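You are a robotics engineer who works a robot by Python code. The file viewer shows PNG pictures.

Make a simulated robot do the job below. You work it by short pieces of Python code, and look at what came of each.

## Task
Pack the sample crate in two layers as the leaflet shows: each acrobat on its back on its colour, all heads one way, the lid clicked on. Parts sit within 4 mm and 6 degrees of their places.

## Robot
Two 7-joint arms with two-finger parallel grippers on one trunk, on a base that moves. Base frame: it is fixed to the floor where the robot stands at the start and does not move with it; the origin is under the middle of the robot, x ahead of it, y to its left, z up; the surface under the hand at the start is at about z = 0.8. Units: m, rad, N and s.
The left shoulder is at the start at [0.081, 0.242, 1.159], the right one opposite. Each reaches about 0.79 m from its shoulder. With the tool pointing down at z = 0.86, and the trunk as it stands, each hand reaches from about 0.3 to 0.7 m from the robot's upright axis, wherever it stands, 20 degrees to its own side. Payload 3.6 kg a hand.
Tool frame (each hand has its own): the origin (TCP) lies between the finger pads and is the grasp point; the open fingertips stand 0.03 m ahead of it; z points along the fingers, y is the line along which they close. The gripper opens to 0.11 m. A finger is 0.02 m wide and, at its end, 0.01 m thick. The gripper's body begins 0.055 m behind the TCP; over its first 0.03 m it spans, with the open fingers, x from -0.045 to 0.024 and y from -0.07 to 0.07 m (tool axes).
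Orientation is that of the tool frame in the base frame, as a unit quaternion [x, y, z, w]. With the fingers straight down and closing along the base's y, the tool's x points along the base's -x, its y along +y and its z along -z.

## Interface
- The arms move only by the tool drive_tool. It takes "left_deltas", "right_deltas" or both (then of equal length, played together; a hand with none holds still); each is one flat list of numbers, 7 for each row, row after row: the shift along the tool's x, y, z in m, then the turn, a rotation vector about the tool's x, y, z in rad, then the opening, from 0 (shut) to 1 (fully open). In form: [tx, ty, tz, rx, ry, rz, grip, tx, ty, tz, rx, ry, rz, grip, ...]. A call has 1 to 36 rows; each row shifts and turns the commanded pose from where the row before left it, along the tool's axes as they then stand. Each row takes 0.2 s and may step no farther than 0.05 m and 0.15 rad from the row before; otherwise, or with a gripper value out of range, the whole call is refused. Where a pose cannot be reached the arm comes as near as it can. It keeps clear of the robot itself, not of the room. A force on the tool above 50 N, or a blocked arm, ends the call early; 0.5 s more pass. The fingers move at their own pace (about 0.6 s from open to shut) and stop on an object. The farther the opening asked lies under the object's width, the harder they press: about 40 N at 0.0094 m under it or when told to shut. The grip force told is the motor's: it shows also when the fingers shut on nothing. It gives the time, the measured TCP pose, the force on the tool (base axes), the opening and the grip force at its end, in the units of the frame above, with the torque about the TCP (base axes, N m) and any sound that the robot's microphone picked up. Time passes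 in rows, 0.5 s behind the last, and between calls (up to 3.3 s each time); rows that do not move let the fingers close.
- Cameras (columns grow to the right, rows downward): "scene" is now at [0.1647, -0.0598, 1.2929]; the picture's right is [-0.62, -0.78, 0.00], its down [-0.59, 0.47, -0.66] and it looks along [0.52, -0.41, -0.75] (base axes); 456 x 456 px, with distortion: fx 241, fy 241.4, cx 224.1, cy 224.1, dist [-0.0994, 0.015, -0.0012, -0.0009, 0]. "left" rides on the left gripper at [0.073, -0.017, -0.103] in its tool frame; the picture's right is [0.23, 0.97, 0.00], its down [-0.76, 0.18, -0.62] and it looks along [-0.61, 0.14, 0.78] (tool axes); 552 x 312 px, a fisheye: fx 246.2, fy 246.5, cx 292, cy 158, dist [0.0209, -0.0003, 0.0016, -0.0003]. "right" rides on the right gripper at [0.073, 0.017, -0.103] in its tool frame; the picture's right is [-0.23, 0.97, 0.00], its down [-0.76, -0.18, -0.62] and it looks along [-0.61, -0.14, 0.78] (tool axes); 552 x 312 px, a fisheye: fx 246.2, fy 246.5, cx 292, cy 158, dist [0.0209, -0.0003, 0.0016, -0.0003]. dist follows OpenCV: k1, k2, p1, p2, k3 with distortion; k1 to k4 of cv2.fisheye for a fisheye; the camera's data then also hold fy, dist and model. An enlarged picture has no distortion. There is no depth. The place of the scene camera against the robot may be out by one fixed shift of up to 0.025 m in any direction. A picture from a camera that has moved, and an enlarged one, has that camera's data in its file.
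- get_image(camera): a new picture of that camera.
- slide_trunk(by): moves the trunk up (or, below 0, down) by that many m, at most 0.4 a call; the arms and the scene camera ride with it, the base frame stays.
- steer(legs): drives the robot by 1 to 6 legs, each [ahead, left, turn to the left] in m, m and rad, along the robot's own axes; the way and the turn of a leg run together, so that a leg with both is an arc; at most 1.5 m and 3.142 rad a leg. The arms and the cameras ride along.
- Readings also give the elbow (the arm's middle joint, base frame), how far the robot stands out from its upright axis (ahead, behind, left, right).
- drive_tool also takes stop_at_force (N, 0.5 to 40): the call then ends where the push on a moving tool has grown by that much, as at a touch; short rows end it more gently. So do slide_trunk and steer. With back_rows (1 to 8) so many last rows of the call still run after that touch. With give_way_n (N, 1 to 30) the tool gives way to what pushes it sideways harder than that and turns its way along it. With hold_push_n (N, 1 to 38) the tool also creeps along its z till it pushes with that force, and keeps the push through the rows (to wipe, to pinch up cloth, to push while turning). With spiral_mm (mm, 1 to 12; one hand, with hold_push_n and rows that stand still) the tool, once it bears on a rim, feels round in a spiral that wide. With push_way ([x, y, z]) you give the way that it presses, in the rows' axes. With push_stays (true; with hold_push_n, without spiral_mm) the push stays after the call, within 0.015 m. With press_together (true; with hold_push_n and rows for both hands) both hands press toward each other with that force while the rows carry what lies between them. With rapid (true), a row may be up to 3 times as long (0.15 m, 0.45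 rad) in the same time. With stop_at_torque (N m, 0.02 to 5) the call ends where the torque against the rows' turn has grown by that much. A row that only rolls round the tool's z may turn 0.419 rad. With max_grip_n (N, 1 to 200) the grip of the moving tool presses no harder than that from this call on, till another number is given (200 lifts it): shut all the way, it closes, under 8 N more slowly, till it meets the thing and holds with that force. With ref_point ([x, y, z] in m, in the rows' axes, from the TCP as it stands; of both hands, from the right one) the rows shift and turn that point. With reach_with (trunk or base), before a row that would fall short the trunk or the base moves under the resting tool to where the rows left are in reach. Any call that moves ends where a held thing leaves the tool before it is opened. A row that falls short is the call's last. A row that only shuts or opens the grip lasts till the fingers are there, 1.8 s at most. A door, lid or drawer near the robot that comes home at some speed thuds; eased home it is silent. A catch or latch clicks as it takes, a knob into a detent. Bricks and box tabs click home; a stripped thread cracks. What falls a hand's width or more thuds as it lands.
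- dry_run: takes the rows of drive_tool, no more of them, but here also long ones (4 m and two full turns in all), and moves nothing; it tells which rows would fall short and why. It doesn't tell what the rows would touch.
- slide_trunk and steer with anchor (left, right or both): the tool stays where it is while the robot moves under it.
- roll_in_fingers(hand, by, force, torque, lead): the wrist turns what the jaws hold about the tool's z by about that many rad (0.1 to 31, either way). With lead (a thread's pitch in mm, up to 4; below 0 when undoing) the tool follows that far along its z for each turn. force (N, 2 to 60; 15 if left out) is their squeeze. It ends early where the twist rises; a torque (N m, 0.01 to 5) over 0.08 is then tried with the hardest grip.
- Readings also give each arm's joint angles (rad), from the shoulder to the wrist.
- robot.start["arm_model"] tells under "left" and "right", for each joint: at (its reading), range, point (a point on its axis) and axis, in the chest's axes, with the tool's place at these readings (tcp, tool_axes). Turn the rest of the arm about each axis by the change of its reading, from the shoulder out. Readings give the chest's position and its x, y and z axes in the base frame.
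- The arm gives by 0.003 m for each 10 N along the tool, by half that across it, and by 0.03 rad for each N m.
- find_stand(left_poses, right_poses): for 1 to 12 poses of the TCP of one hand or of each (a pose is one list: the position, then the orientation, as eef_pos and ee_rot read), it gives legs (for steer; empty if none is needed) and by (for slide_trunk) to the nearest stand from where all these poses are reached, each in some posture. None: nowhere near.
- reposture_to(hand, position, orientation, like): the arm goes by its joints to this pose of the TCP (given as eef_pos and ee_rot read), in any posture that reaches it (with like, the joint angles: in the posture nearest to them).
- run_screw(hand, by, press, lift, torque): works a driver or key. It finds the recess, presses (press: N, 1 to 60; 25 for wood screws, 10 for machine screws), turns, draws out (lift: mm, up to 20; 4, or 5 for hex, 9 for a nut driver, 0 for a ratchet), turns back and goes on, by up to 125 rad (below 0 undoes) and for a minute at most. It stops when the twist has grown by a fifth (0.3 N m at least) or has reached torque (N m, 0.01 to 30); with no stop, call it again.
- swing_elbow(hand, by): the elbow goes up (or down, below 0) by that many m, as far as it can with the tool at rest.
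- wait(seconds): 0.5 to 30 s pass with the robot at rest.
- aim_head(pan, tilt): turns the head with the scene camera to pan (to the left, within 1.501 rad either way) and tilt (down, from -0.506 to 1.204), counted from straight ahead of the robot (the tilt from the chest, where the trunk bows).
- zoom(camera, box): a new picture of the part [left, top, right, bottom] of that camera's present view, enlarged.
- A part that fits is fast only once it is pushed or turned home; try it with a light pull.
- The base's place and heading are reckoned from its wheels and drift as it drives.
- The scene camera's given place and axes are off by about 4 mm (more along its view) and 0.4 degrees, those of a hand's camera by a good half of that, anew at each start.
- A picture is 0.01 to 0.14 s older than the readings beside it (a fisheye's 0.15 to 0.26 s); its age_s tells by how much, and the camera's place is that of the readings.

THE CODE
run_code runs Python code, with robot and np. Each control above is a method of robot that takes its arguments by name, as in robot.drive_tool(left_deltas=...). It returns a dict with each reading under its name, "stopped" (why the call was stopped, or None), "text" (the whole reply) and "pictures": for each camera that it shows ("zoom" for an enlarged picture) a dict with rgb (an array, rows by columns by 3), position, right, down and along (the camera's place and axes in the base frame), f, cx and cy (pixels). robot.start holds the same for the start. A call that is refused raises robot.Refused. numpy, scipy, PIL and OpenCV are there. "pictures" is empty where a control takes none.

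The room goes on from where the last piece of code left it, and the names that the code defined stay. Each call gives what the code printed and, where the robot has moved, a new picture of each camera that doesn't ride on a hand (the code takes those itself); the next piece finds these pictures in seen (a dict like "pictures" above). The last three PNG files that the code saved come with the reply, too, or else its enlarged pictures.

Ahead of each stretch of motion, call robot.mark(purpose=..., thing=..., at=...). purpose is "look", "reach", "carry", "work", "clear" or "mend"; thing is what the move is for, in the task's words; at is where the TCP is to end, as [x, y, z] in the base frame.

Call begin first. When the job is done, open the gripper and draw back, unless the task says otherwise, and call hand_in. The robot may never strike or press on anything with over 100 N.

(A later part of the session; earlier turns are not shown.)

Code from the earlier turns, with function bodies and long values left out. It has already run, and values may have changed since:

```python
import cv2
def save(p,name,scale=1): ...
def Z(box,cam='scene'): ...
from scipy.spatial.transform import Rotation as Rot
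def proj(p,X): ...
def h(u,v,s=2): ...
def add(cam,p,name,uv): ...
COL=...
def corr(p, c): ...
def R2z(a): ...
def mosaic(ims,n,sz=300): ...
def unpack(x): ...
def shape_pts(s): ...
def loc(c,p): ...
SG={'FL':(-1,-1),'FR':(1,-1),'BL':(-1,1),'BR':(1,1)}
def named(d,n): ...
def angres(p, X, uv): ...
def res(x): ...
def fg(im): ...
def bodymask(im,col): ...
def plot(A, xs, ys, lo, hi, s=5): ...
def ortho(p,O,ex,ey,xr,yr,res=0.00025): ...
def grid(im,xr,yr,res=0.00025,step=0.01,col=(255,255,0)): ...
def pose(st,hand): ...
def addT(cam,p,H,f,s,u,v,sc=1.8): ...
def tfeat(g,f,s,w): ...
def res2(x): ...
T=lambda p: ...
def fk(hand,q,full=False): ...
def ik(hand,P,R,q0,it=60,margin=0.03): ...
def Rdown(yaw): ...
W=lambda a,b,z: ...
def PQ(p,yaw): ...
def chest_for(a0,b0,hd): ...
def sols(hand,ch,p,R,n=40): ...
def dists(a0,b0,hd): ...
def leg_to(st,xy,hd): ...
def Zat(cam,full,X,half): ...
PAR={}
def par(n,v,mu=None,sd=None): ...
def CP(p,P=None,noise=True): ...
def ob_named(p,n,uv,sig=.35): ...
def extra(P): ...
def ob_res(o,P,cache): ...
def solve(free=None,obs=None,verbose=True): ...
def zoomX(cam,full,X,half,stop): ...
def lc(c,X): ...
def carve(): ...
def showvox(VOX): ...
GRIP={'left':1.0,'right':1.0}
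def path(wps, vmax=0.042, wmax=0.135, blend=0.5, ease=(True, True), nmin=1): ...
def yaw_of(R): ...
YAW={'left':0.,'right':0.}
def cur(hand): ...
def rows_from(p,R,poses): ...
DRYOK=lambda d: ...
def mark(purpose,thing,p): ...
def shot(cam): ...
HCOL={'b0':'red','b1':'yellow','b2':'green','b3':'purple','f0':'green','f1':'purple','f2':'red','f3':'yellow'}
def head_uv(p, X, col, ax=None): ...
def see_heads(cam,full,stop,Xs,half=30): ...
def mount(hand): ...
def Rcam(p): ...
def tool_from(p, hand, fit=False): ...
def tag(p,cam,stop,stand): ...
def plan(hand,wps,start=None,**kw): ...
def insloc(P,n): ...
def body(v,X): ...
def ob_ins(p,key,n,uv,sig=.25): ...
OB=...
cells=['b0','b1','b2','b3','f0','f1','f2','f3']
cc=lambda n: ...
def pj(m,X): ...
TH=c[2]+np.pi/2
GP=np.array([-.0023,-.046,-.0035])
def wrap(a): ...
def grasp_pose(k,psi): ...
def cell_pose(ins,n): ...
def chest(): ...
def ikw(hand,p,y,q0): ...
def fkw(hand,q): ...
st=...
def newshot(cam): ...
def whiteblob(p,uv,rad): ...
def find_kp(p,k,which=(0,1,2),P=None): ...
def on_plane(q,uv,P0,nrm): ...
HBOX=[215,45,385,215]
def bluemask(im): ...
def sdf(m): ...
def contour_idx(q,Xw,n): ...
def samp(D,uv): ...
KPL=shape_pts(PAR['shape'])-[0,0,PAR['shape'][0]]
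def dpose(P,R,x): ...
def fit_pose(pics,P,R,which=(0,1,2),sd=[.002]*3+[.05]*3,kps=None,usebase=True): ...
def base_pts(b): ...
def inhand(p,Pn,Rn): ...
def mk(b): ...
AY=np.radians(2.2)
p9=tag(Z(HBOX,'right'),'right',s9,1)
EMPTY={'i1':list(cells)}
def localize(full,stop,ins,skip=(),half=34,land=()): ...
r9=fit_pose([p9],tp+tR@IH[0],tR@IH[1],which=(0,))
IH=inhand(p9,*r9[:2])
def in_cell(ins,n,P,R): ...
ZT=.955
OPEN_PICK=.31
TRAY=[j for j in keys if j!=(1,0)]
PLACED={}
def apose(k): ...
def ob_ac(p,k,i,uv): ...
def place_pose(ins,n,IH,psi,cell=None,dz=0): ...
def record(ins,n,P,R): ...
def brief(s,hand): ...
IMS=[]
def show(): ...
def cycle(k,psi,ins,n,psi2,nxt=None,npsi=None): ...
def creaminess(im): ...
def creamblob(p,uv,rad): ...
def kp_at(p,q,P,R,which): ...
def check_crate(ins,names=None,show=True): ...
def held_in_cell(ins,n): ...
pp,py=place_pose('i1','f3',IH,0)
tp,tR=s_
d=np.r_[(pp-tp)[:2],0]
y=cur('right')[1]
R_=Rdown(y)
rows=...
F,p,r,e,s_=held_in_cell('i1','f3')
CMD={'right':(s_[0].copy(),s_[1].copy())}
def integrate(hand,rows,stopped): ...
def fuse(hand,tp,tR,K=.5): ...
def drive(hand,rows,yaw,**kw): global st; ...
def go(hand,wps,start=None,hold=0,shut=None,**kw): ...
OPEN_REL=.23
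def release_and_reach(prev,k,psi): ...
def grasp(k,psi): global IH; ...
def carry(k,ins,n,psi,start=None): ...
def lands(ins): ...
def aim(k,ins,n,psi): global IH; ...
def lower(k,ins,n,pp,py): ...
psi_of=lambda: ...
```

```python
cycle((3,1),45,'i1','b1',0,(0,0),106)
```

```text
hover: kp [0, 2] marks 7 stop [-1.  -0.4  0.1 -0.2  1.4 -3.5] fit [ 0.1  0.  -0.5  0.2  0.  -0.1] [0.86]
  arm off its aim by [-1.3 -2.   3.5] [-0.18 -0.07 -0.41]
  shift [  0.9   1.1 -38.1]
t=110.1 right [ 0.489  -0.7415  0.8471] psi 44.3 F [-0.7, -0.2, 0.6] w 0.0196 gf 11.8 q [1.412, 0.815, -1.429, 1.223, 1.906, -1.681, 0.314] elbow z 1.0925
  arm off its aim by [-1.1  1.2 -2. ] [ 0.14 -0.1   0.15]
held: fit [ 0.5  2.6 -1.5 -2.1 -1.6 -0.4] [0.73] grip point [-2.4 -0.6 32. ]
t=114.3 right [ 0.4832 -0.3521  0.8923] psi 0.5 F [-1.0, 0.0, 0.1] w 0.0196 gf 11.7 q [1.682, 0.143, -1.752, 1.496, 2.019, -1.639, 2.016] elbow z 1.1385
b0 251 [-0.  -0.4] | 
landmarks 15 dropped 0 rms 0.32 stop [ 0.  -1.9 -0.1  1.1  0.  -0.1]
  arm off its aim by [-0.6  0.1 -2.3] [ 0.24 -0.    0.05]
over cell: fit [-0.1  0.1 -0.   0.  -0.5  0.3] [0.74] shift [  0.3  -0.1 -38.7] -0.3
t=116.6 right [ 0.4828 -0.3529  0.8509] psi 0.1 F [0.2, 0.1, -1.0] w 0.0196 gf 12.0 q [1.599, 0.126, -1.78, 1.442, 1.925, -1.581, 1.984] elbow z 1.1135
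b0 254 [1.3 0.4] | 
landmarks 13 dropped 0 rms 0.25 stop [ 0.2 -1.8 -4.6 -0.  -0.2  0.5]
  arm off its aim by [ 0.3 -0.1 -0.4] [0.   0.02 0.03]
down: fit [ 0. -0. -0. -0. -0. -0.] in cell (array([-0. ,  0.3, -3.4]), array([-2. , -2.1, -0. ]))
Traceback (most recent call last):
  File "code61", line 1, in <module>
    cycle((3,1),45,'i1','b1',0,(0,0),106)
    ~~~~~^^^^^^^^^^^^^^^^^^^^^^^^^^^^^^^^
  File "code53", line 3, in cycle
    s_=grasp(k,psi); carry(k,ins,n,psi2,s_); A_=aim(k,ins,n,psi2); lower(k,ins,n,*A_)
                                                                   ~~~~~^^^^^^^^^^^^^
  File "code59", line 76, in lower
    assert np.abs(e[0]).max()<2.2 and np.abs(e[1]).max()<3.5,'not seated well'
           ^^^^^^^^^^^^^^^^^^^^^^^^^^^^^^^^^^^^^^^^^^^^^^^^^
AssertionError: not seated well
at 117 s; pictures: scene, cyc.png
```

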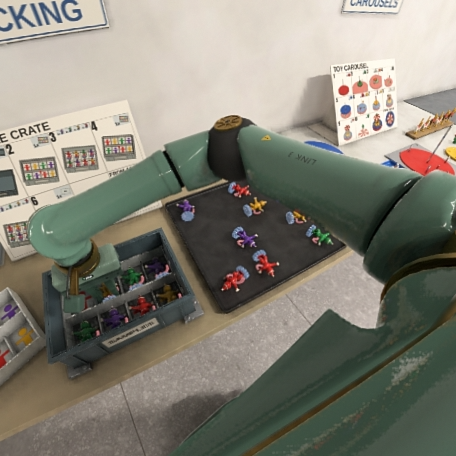

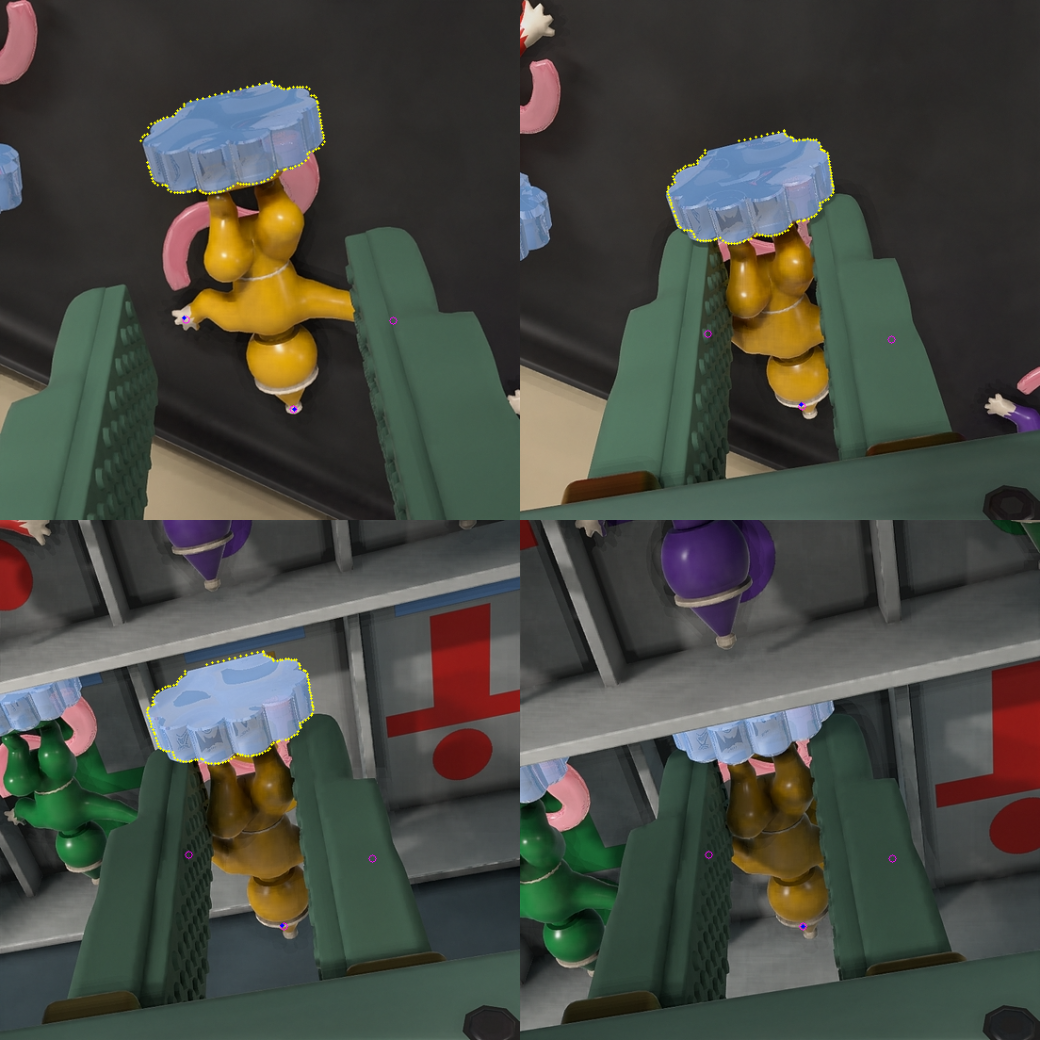

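```python
def pompom(p,u0,pxmm,inside,out_dir):
    if inside: creamblob(p,u0,5); m=p['cm']
    else:
        im=p['rgb'].astype(float); mn=im.min(2); mx=im.max(2); m=(mn>70)&(mx-mn<.33*mx)&(im[...,0]>=im[...,1])&(im[...,1]>=im[...,2]-2)
        m=cv2.morphologyEx(m.astype(np.uint8),cv2.MORPH_OPEN,np.ones((2,2)))>0
    n,lab,stt,cen=cv2.connectedComponentsWithStats(m.astype(np.uint8)); best=None
    for j in range(1,n):
        a=stt[j,4]/pxmm**2; ext=max(stt[j,2],stt[j,3])/pxmm; d=np.linalg.norm(cen[j]-u0)/pxmm
        if 1.8<a<13 and ext<4.8 and d<5 and (best is None or d<best[0]): best=(d,cen[j])
    return None if best is None else best[1]
def kp_at(p,q,P,R,which):
    out={}; inside=np.abs(lc(PAR['crate'],P)[0])<.14
    for i in which:
        X=P+R@KPL[i]; pxmm=p['f']/((X-q['position'])@q['along'])/1000; u0=proj(q,X); n=p['rgb'].shape[0]
        if not(3*pxmm<u0.min() and u0.max()<n-3*pxmm): continue
        if i==0:
            uv=pompom(p,u0,pxmm,inside,None)
            if uv is not None: out[0]=uv
            continue
        uv,a=(creamblob if inside else whiteblob)(p,u0,3.8*pxmm)
        if uv is not None and a/pxmm**2>12 and np.linalg.norm(uv-u0)<2.8*pxmm: out[i]=uv
    return out
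def find_kp(p,k,which=(0,1,2)): return kp_at(p,CP(p),*apose(k),which)
IH0=inhand(p9,*r9[:2])
F,s=newshot('right'); localize(F,s,'i1',skip=['b1'],half=42,land=lands('i1'))
p=tag(Z(HBOX,'right'),'right',s,1); tp,tR=tool_from(p,'right',True)
r=fit_pose([p],tp+tR@(IH0[0]+[-.001,0,-.002]),tR@IH0[1],sd=[.002]*3+[.012,.012,.03],which=(0,)); print(r[2].round(1),r[3],in_cell('i1','b1',*r[:2])); IH=inhand(p,*r[:2]); print((IH[1]@GP+IH[0])*1000); save(r[4][0],'fit.png',2)
pp,py=place_pose('i1','b1',IH,0); print((pp-tp)*1000,np.degrees(wrap(py-yaw_of(tR))))
```

```text
b0 254 [1.3 0.4] | 
landmarks 13 dropped 0 rms 0.26 stop [ 0.3 -1.7 -4.8 -0.  -0.1  0.4]
[ 0.   0.5 -0.1  0.1  0.   1.6] [0.45] (array([-0.7, -0.7, -0.1]), array([ 0.1, -1. ,  1.4]))
[-1.5801 -0.1046 29.0738]
[ 0.4952 -0.6766  0.0796] -1.3714545228288555
at 117 s; pictures: fit.png
```

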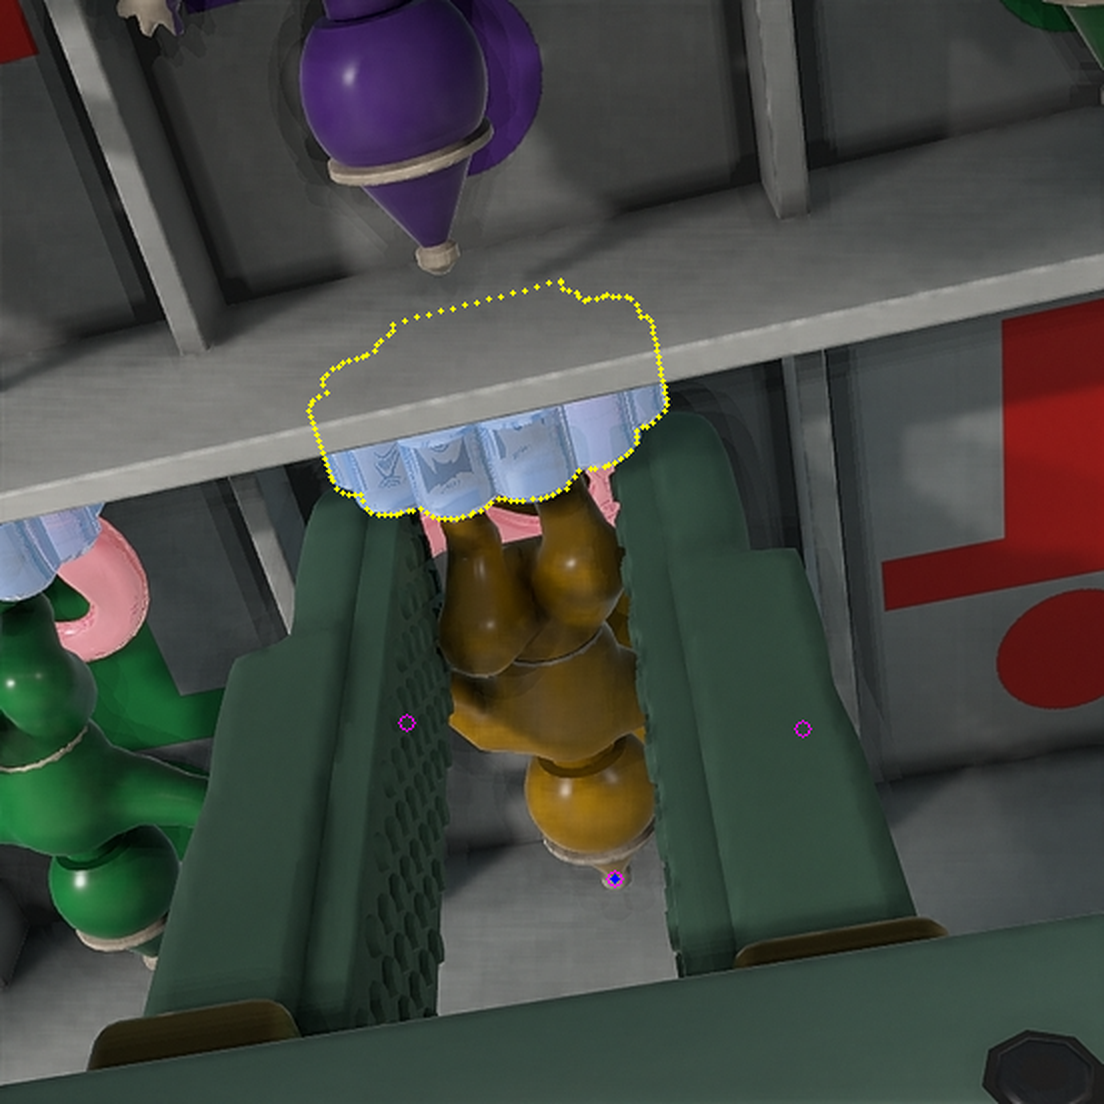

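```python
record('i1','b1',*r[:2]); release_and_reach('yellow',(0,0),106); check_crate('i1',['b1'])
```

```text
t=117.1 right [ 0.4835 -0.3532  0.8507] psi 0.1 F [0.5, -0.5, -0.2] w 0.0256 gf 0.1 q [1.6, 0.122, -1.78, 1.438, 1.929, -1.583, 1.984] elbow z 1.1126
t=121.8 right [ 0.2938 -0.564   0.8854] psi 105.9 F [0.2, -1.0, 0.2] w 0.0338 gf 0.1 q [1.326, 1.084, -1.466, 2.381, 1.838, -1.855, 0.208] elbow z 1.0973
b0 253 [1.5 0.6] | 
landmarks 19 dropped 0 rms 0.2 stop [ 0.1  1.  -1.7  0.1  0.1  0.4]
b1 [0, 1, 2] [0.39] (array([-1.1, -1.5, -0. ]), array([0.1, 0.1, 1.2]))
at 122 s; pictures: scene, chk.png
```

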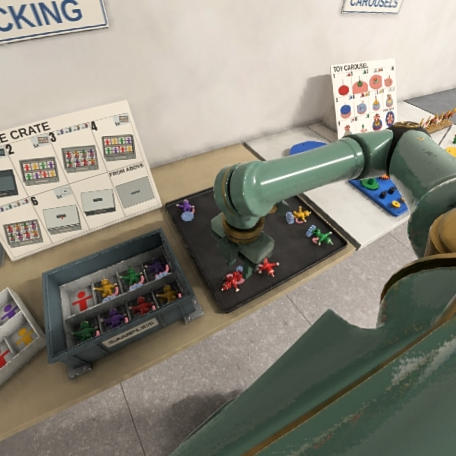

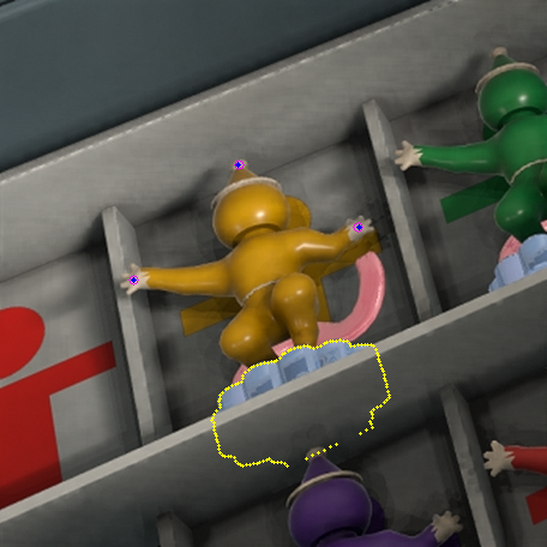

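```python
cycle((0,0),106,'i1','b0',0,(3,0),-17)
```

```text
hover: kp [0, 2] marks 2 stop [-0.6  0.9  0.1  0.7  0.4  0.1] fit [ 0.3  0.9 -0.8  0.2  0.1 -0.1] [0.83]
  arm off its aim by [-0.6  1.3 -0.7] [ 0.04  0.11 -0.05]
  shift [  0.7   0.1 -35.9]
t=124.6 right [ 0.2944 -0.5639  0.8488] psi 106.0 F [-0.5, 0.5, 0.5] w 0.0198 gf 12.0 q [1.229, 1.063, -1.485, 2.328, 1.696, -1.782, 0.152] elbow z 1.0789
  arm off its aim by [-0.8  0.4 -0.6] [ 0.13 -0.01  0.04]
held: fit [-0.2 -1.2 -0.2 -0.4 -0.2 -0.3] [0.92] grip point [ 1.2  0.1 30.7]
t=129.7 right [ 0.5094 -0.3013  0.8919] psi 0.2 F [-0.9, 0.7, -1.0] w 0.0198 gf 11.9 q [1.686, -0.059, -1.773, 1.234, 2.073, -1.63, 1.955] elbow z 1.1394

landmarks 14 dropped 0 rms 0.29 stop [ 0.6 -1.5 -1.5 -1.1 -0.4 -0.4]
  arm off its aim by [-0.2 -1.1 -0.2] [-0.03 -0.03 -0.07]
over cell: fit [ 0.  -0.   0.1  0.4 -0.3  0.2] [0.95] shift [  0.1   0.7 -40. ] -0.2
t=132.4 right [ 0.5107 -0.3009  0.8512] psi 0.2 F [-0.2, 0.3, 1.4] w 0.0198 gf 12.0 q [1.604, -0.084, -1.798, 1.171, 1.988, -1.571, 1.909] elbow z 1.1141
   > stopped in row 6 (right hand): the force on the tool changed by as much as was asked; the commanded pose now l

landmarks 14 dropped 0 rms 0.31 stop [ 0.6 -0.1 -0.7 -1.2 -0.5  0.7]
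  arm off its aim by [ 1.  -0.2  1.9] [-0.03 -0.25  0.18]
down: fit [ 0.  -0.  -0.  -0.  -0.  -0.1] in cell (array([-0.2,  1.1, -0.4]), array([ 0.4, -0.3,  0. ]))
t=132.9 right [ 0.5118 -0.3005  0.8512] psi 0.2 F [-0.3, -0.2, -0.3] w 0.0256 gf 0.1 q [1.602, -0.086, -1.798, 1.166, 1.988, -1.573, 1.906] elbow z 1.1136
t=136.3 right [ 0.5262 -0.6447  0.8873] psi -17.7 F [0.0, -0.5, 0.1] w 0.0334 gf 0.1 q [1.653, 0.644, -1.71, 1.279, 2.047, -1.632, 1.611] elbow z 1.1357

landmarks 21 dropped 0 rms 0.19 stop [ 0.1  0.9 -1.3  0.1  0.1  0.3]
b0 [0, 1, 2] [0.42] (array([-0.5,  0.6, -0. ]), array([ 0. , -0.1, -0.1]))
at 136 s; pictures: scene, chk.png, cyc.png
```

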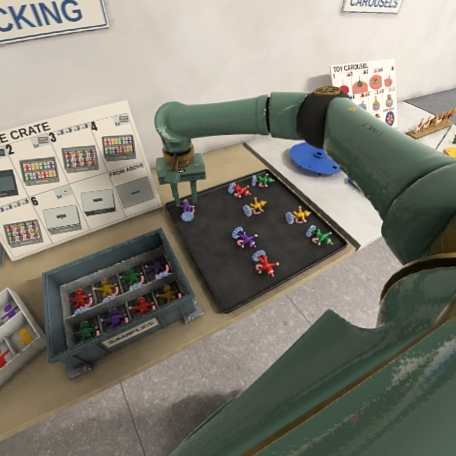

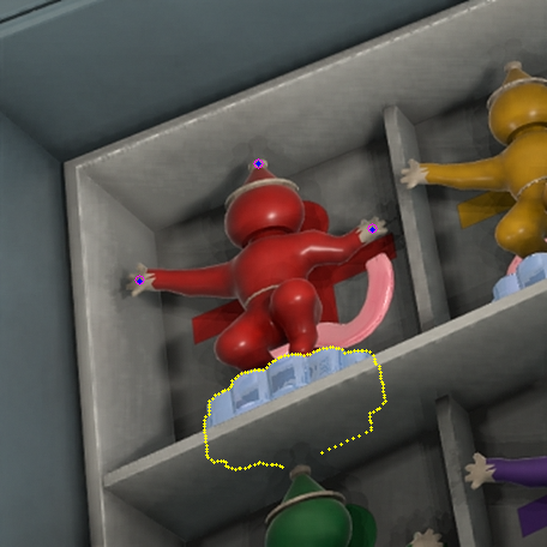

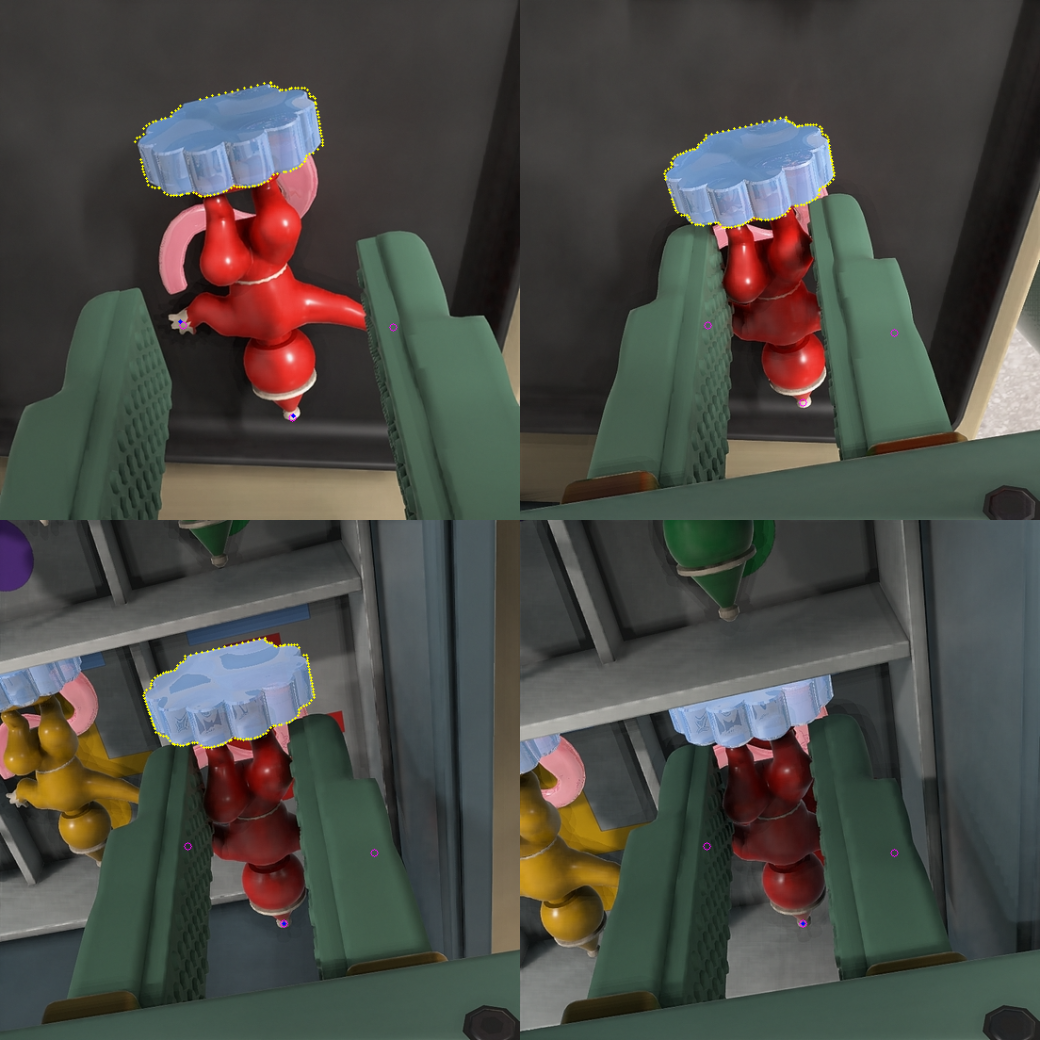

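```python
check_crate('i1',show=False)
S_,s_=newshot('scene'); Sz=tag(Z([35,220,205,390]),'scene',s_,1)
im=cv2.resize(Sz['rgb'],None,fx=3,fy=3,interpolation=cv2.INTER_CUBIC); localize(S_,s_,'i1',half=20,land=lands('i1'))
for n in SG:
    for X in (body(PAR['i1'],insloc(PAR,'in_'+n)),named(PAR,'cr_'+n)): cv2.circle(im,tuple(np.round((proj(CP(Sz),X)+.5)*3-.5).astype(int).tolist()),5,(255,255,0),1)
save(im,'layer1.png')
i_=PAR['ins']; par('s2',[i_[0],i_[1],i_[5]-.0367,0,0,i_[2]],None,[.01,.01,.001,.0005,.0005,.03])
LF,sl=newshot('left'); n0=len(OB)
hs=see_heads('left',LF,sl,{n:body(PAR['s2'],insloc(PAR,'hd_'+n)) for n in HCOL})
for n,(p,uv,a) in hs.items():
    if 238<a<272: ob_ins(p,'s2','hd_'+n,uv,.2)
solve(free=['s2',LF['stop']],obs=OB[n0:]); print(PAR['s2'],PAR[LF['stop']]); tp,tR=tool_from(LF,'left',True); print(tp,np.degrees(yaw_of(tR)),np.degrees(tR[:2,2]))
```

```text
b2 [0, 1, 2] [0.42] (array([-1. ,  0.9,  0. ]), array([0.2, 0.2, 0.1]))
f1 [0, 1, 2] [0] (array([-0.4,  1.2,  0. ]), array([0. , 0.3, 0.3]))
f2 [0, 1, 2] [0] (array([-0.2, -0. ,  0. ]), array([ 0. , -0.1, -0. ]))
f0 [0, 1, 2] [0] (array([-1.5,  1.1,  0. ]), array([ 0.1, -0. ,  0.2]))
f3 [0, 1, 2] [0] (array([-0.4,  0.2,  0. ]), array([0. , 0.4, 0.1]))
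b3 [0, 1] [0.44] (array([0.7, 0.6, 0.1]), array([ 0.4, -0.2,  0.5]))
b1 [0, 1, 2] [0.38] (array([-1.9, -0.6,  0. ]), array([0.2, 0.2, 1.2]))
b0 [0, 1, 2] [0.42] (array([-1.5,  1.4,  0. ]), array([ 0.1, -0.1, -0.2]))

landmarks 24 dropped 0 rms 0.19 stop [ 0.1 -0.  -0.1 -0.2  0.   0.2]
b0 247 [ 0.9 -0. ] | b1 245 [0.9 0.4] | b2 242 [0.7 1. ] | f0 243 [ 1.7 -0.1] | f1 245 [1.7 0.5] | f2 248 [1.6 1. ] | 
rms 0.38 outliers []
[ 0.5871 -0.0914  0.8395  0.      0.     -1.5604] [-0.0001  0.0001  0.0001  0.      0.0002 -0.0003]
[ 0.586  -0.0932  0.9036] 90.74854382097533 [-0.052  -0.3802]
at 136 s; pictures: layer1.png
```

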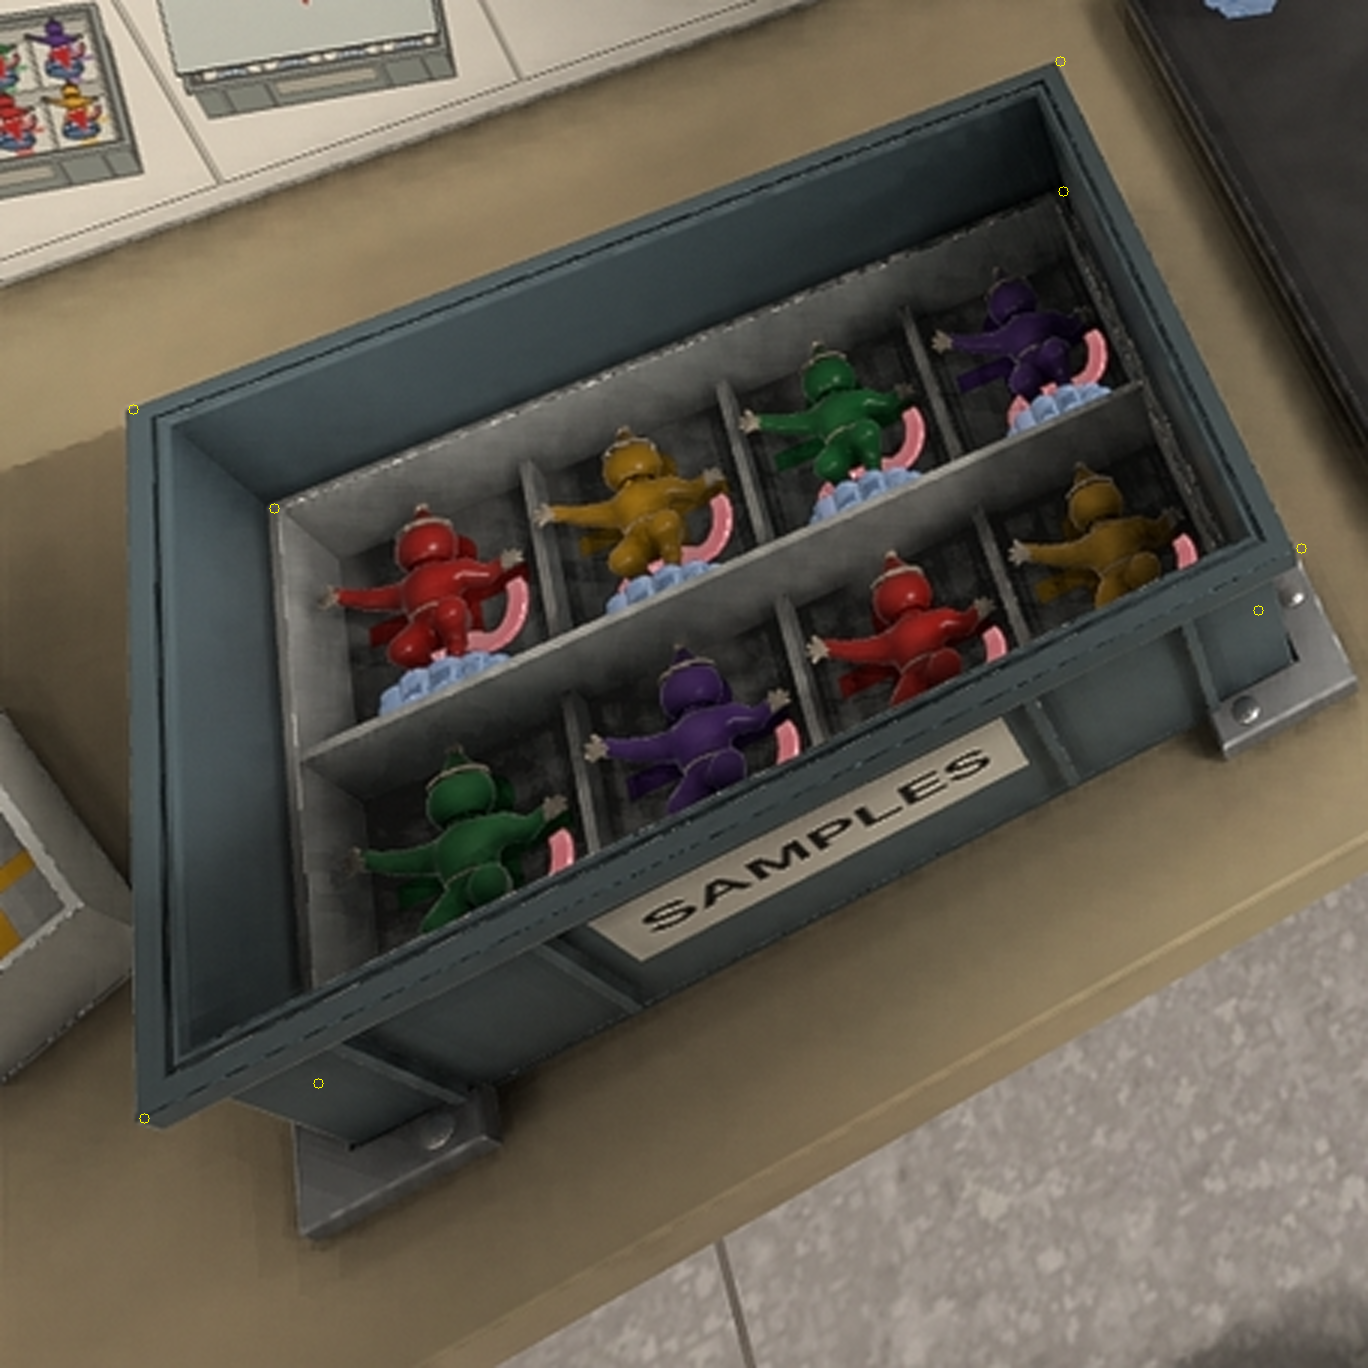

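```python
s2=PAR['s2']; yI=s2[5]+np.pi; gp=np.array([s2[0],s2[1],s2[2]+.012]); CMD['left']=(tp.copy(),Rot.from_rotvec(Rot.from_matrix(Rdown(yaw_of(tR))@tR.T).as_rotvec()*.6).as_matrix()@tR)
CMD['left']=(tp+[0,.001,0],CMD['left'][1])
mark('reach','second insert',gp)
go('left',[(gp+[0,0,.03],yI,.2,.6),(gp,yI,.15,.45)],shut=0); assert not st['stopped']
LF,sl=newshot('left'); n0=len(OB)
hs=see_heads('left',LF,sl,{n:body(PAR['s2'],insloc(PAR,'hd_'+n)) for n in ['b2','b1','f2']},half=36)
for n,(p,uv,a) in hs.items(): ob_ins(p,'s2','hd_'+n,uv,.2)
solve(free=[LF['stop']],obs=OB[n0:]); del OB[n0:]
tp,tR=tool_from(LF,'left',True); fuse('left',tp,tR)
off=R2z(-s2[5])@(tp-s2[:3]); print('tool in insert',off)
assert .001<st['left_grip_width']<.004 and st['left_grasp_force']>20
c=PAR['crate']; yC=c[2]+np.pi; cen=(c[:2]+PAR['i1'][:2])/2
hp=np.r_[cen,0]+R2z(c[2])@[off[0],0,0]; hp[2]=c[5]+.012+.0367+off[2]
mark('carry','second insert',[hp[0],hp[1],.891]); p0=CMD['left'][0]
go('left',[(p0+[0,0,.02],yI,0,.5),(np.r_[p0[:2],hp[2]+.022],yI,0,.8),(hp+[0,0,.022],yC,0,.9),(hp,yC,0,.4)],hold=2)
S4,ss=newshot('scene'); L4,sl=newshot('left'); R4,sr=newshot('right'); save(R4,'R4.png',2)
C4={n:zoomX('scene',S4,named(PAR,'cr_'+n)+[0,0,.02],26,ss) for n in SG}
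save(mosaic([C4[n]['rgb'] for n in ['BL','BR','FL','FR']],2,684),'cs.png')
```

```text
t=138.1 left [ 0.589  -0.0922  0.8496] psi 114.1 F [0.6, 0.1, -0.3] w 0.0022 gf 40.2 q [1.716, 0.84, -1.93, 1.592, -1.995, 1.41, -0.967] elbow z 1.1483
b2 246 [ 0.5 -0.3] | b1 250 [ 0.5 -0.4] | f2 252 [ 0.7 -0.4] | 
rms 0.33 outliers []
  arm off its aim by [ 0.2 -1.4 -0.6] [-0.1   0.09  0.08]
tool in insert [0.0014 0.0002 0.0114]
t=142.3 left [ 0.449  -0.3725  0.952 ] psi 90.2 F [0.1, 0.0, -1.9] w 0.0022 gf 40.2 q [1.859, 0.171, -1.775, 1.655, -1.958, 1.644, -0.771] elbow z 1.1967
at 142 s; pictures: scene, R4.png, cs.png
```

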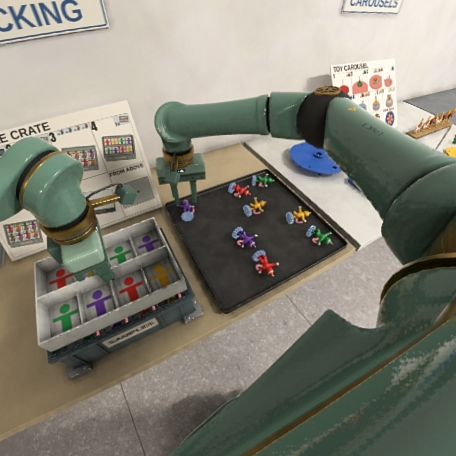

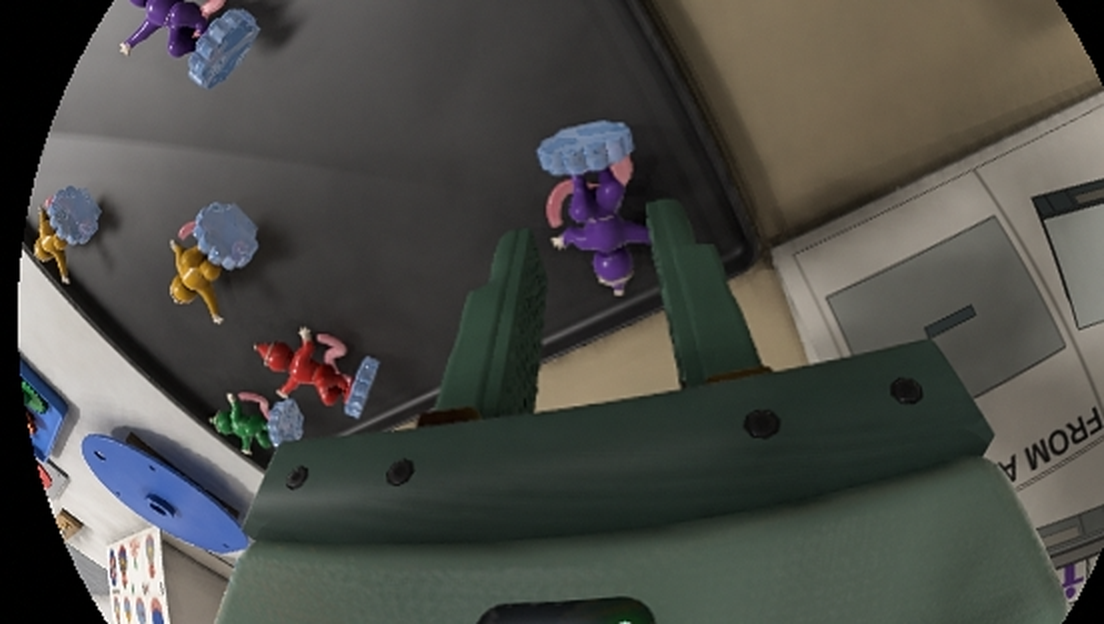

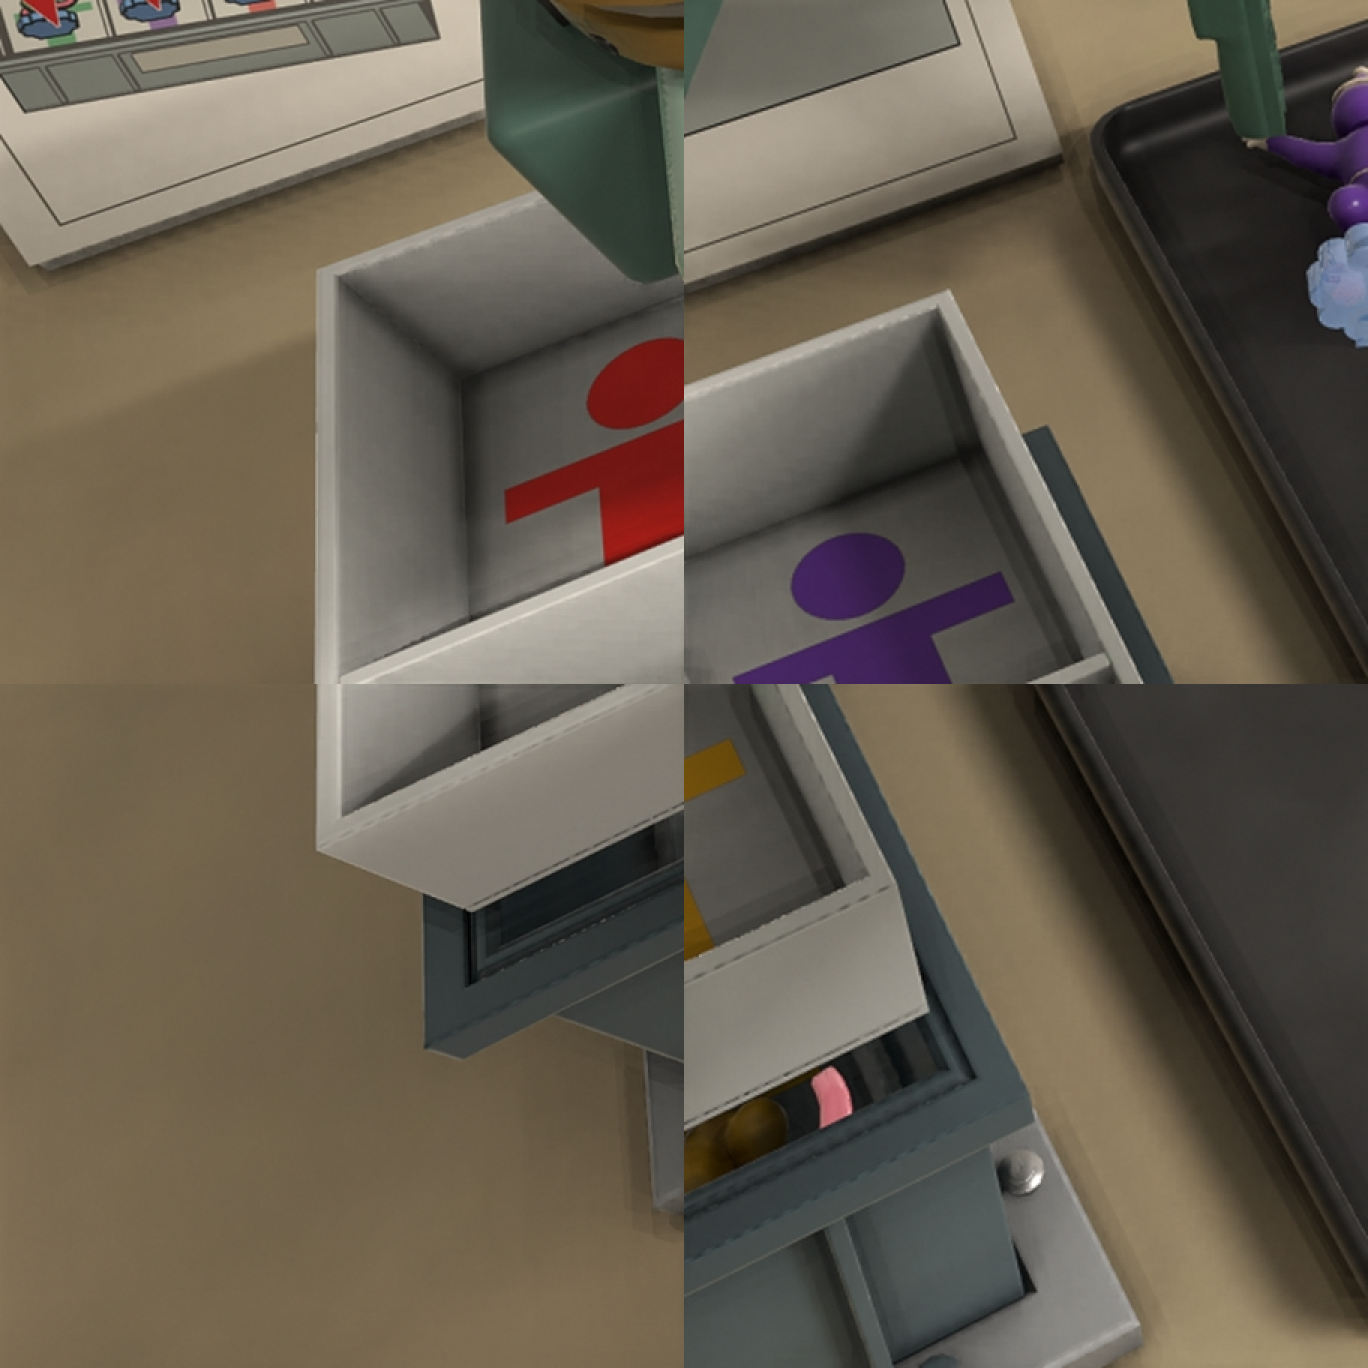

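```python
par('h2',[cen[0],cen[1],c[5]+.012+.0367,0,0,c[2]]); n0=len(OB)
hs=see_heads('scene',S4,ss,{n:body(PAR['h2'],insloc(PAR,'hd_'+n)) for n in ['b0','b2','b3','f0','f1','f2','f3']},half=24)
for n,(p,uv,a) in hs.items(): ob_ins(p,'h2','hd_'+n,uv)
hl=see_heads('left',L4,sl,{n:body(PAR['h2'],insloc(PAR,'hd_'+n)) for n in ['b2','b1','f2']},half=36)
for n,(p,uv,a) in hl.items(): ob_ins(p,'h2','hd_'+n,uv)
for t_,n,u,v in [('BL','in_BL',317,269),('BR','in_BR',949-684,290),('FL','in_FL',316,849-684),('FR','in_FR',895-684,883-684),('FL','in_FLb',471,911-684),('FR','in_FRb',928-684,1010-684)]: ob_ins(C4[t_],'h2',n,h(u,v,1.5),.4)
for t_,u,v in [('BR',1048-684,425),('FL',424,1047-684),('FR',1031-684,1094-684)]: ob_named(C4[t_],'cr_'+t_,h(u,v,1.5),.15)
SD=solve(free=['h2',S4['stop'],L4['stop']],obs=OB[n0:]); print(PAR['h2'],SD['h2'],PAR[S4['stop']],PAR[L4['stop']])
c=PAR['crate']; print('insert in crate',lc(c,PAR['h2'][:3]),np.degrees(PAR['h2'][5]-c[2]),np.degrees(PAR['h2'][3:5]))
tp,tR=tool_from(L4,'left',True); print(tp,CMD['left'][0],np.degrees(tR[:2,2]))
```

```text
b0 255 [0.7 0.4] | b2 248 [ 1.3 -0.8] | b3 249 [ 1.7 -1.4] | f0 252 [-0.   0.2] | f1 253 [ 0.2 -0.4] | f2 258 [ 0.7 -0.9] | f3 260 [ 0.9 -1.6] | 
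b2 257 [0.4 0.2] | b1 260 [0.5 1.4] | f2 264 [-1.3  0.4] | 
rms 0.41 outliers []
[ 0.4475 -0.3724  0.9417 -0.0027 -0.0043 -1.9697] [0.0003 0.0002 0.0004 0.0026 0.0024 0.0014] [ 0.0007  0.0013 -0.0009  0.0001 -0.0001  0.0006] [ 0.0009  0.0006  0.0004  0.0005 -0.0007 -0.0003]
insert in crate [ 0.0016 -0.0016  0.9417] 0.3708048393710905 [-0.1564 -0.2464]
[ 0.4471 -0.3737  0.953 ] [ 0.4487 -0.3725  0.9502] [-0.2187 -0.2711]
at 142 s; pictures: 678_zoom.png, 679_zoom.png, 680_zoom.png
```

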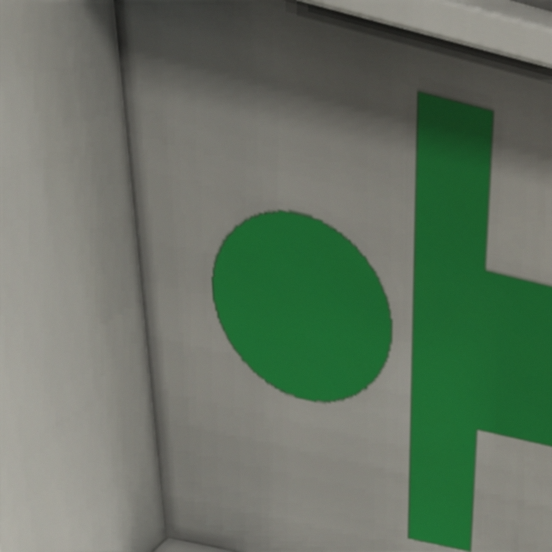

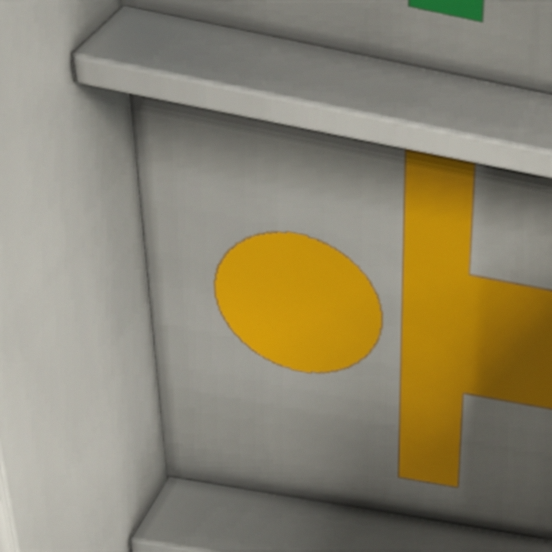

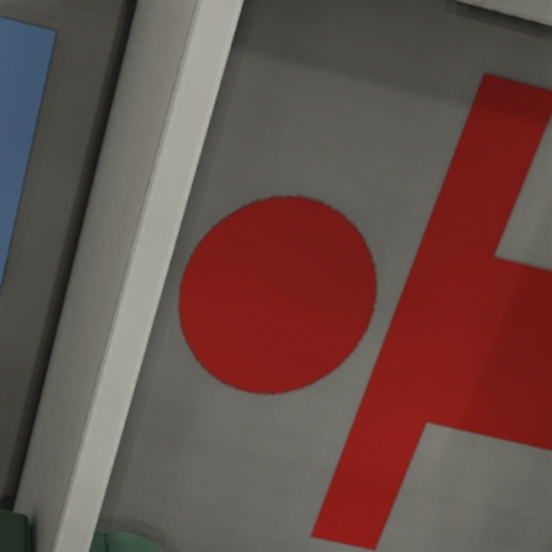

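```python
d=np.r_[c[:2]-PAR['h2'][:2],0]; y=yaw_of(tR)+c[2]-PAR['h2'][5]; drop=PAR['h2'][2]-(PAR['i1'][2]+.0367)
fuse('left',tp,tR,.6)
p1=tp+d+[0,0,-.008]; p2=tp+d+[0,0,-drop-.005]
mark('carry','second insert',p2+[0,0,.005])
go('left',[(p1,y,0,.2),(p2,y,0,.3)],stop_at_force=7); print('expected z',p2[2]+.005,st['left_wrist_torque'])
S_,ss=newshot('scene'); save(tag(Z([25,205,215,395]),'scene',ss,1),'Sz.png',2.5)
```

```text
arm off its aim by [-1.6 -1.2  2.7] [-0.27  0.22  0.22]
t=145.7 left [ 0.4504 -0.3711  0.8925] psi 89.8 F [-0.3, 0.2, -1.0] w 0.0022 gf 39.8 q [1.749, 0.154, -1.84, 1.611, -2.025, 1.548, -0.745] elbow z 1.1588
   > stopped in row 7 (left hand): the force on the tool changed by as much as was asked; the commanded pose now li
expected z 0.89120893311156 [0.08, -0.04, 0.0]
at 146 s; pictures: scene, Sz.png
```

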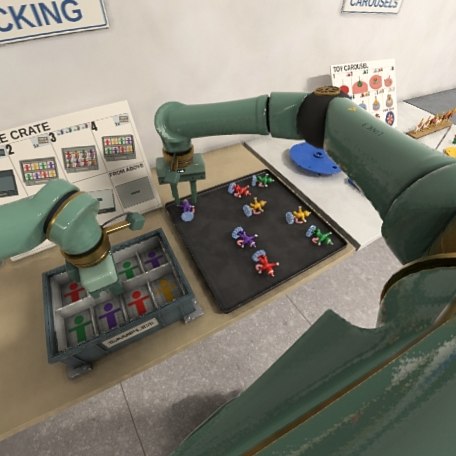

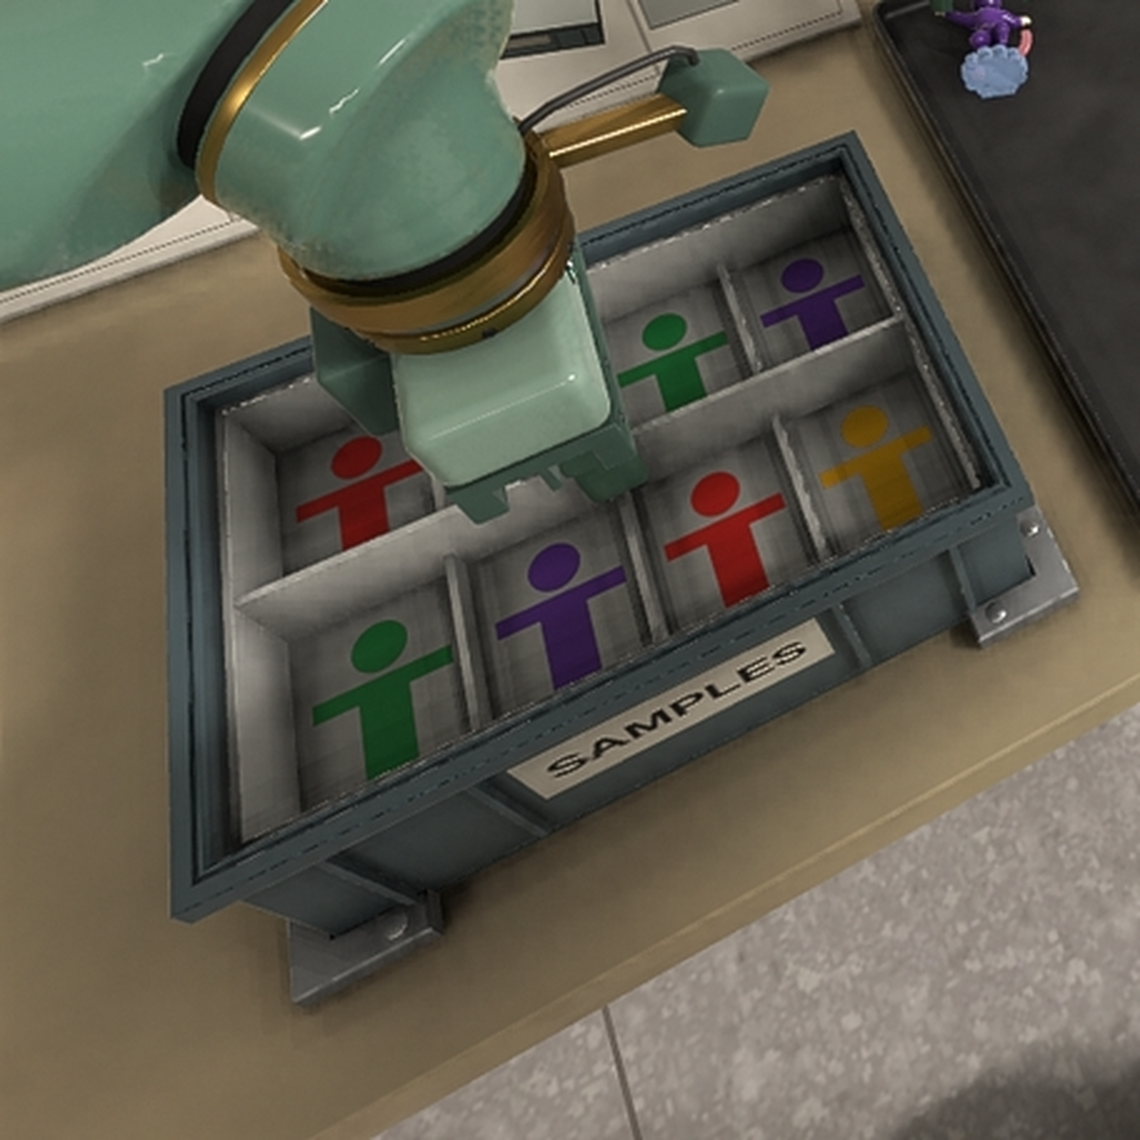

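```python
p=CMD['left'][0]; y=cur('left')[1]; park=W(-.18,.62,.97)
mark('clear','second insert',park)
GRIP['left']=.18
rows,S=plan('left',[(p+[0,0,.03],y,.2,.6),(p+[0,0,.075],y,.25),(park,y,.4)],CMD['left'])
drive('left',[0,0,0,0,0,0,.18]*2+rows,y)
S5,ss=newshot('scene'); par('i2',[c[0],c[1],PAR['i1'][2]+.0367,0,0,c[2]],None,[.01,.01,.0005,.002,.002,.02]); EMPTY['i2']=list(cells); n0=len(OB)
hs=see_heads('scene',S5,ss,{n:body(PAR['i2'],insloc(PAR,'hd_'+n)) for n in HCOL},half=22)
for n,(p,uv,a) in hs.items(): ob_ins(p,'i2','hd_'+n,uv)
C5={n:zoomX('scene',S5,named(PAR,'cr_'+n),22,ss) for n in SG}
save(mosaic([C5[n]['rgb'] for n in ['BL','BR','FL','FR']],2,684),'cs.png')
L6,sl=newshot('left'); save(L6,'L6.png',2)
```

```text
t=149.2 left [ 0.6417 -0.0767  0.9692] psi 90.1 F [-0.7, -0.4, 1.1] w 0.0432 gf 0.1 q [1.979, 0.794, -1.967, 1.405, -1.862, 1.651, -1.681] elbow z 1.2087
b0 255 [2.6 0.5] | b1 254 [2.6 0.3] | b2 247 [2.3 0. ] | b3 248 [ 2.3 -0.3] | f0 250 [2.5 0.8] | f1 250 [2.3 0.5] | f2 257 [2.1 0.3] | f3 259 [1.9 0. ] |
at 149 s; pictures: scene, cs.png, L6.png
```

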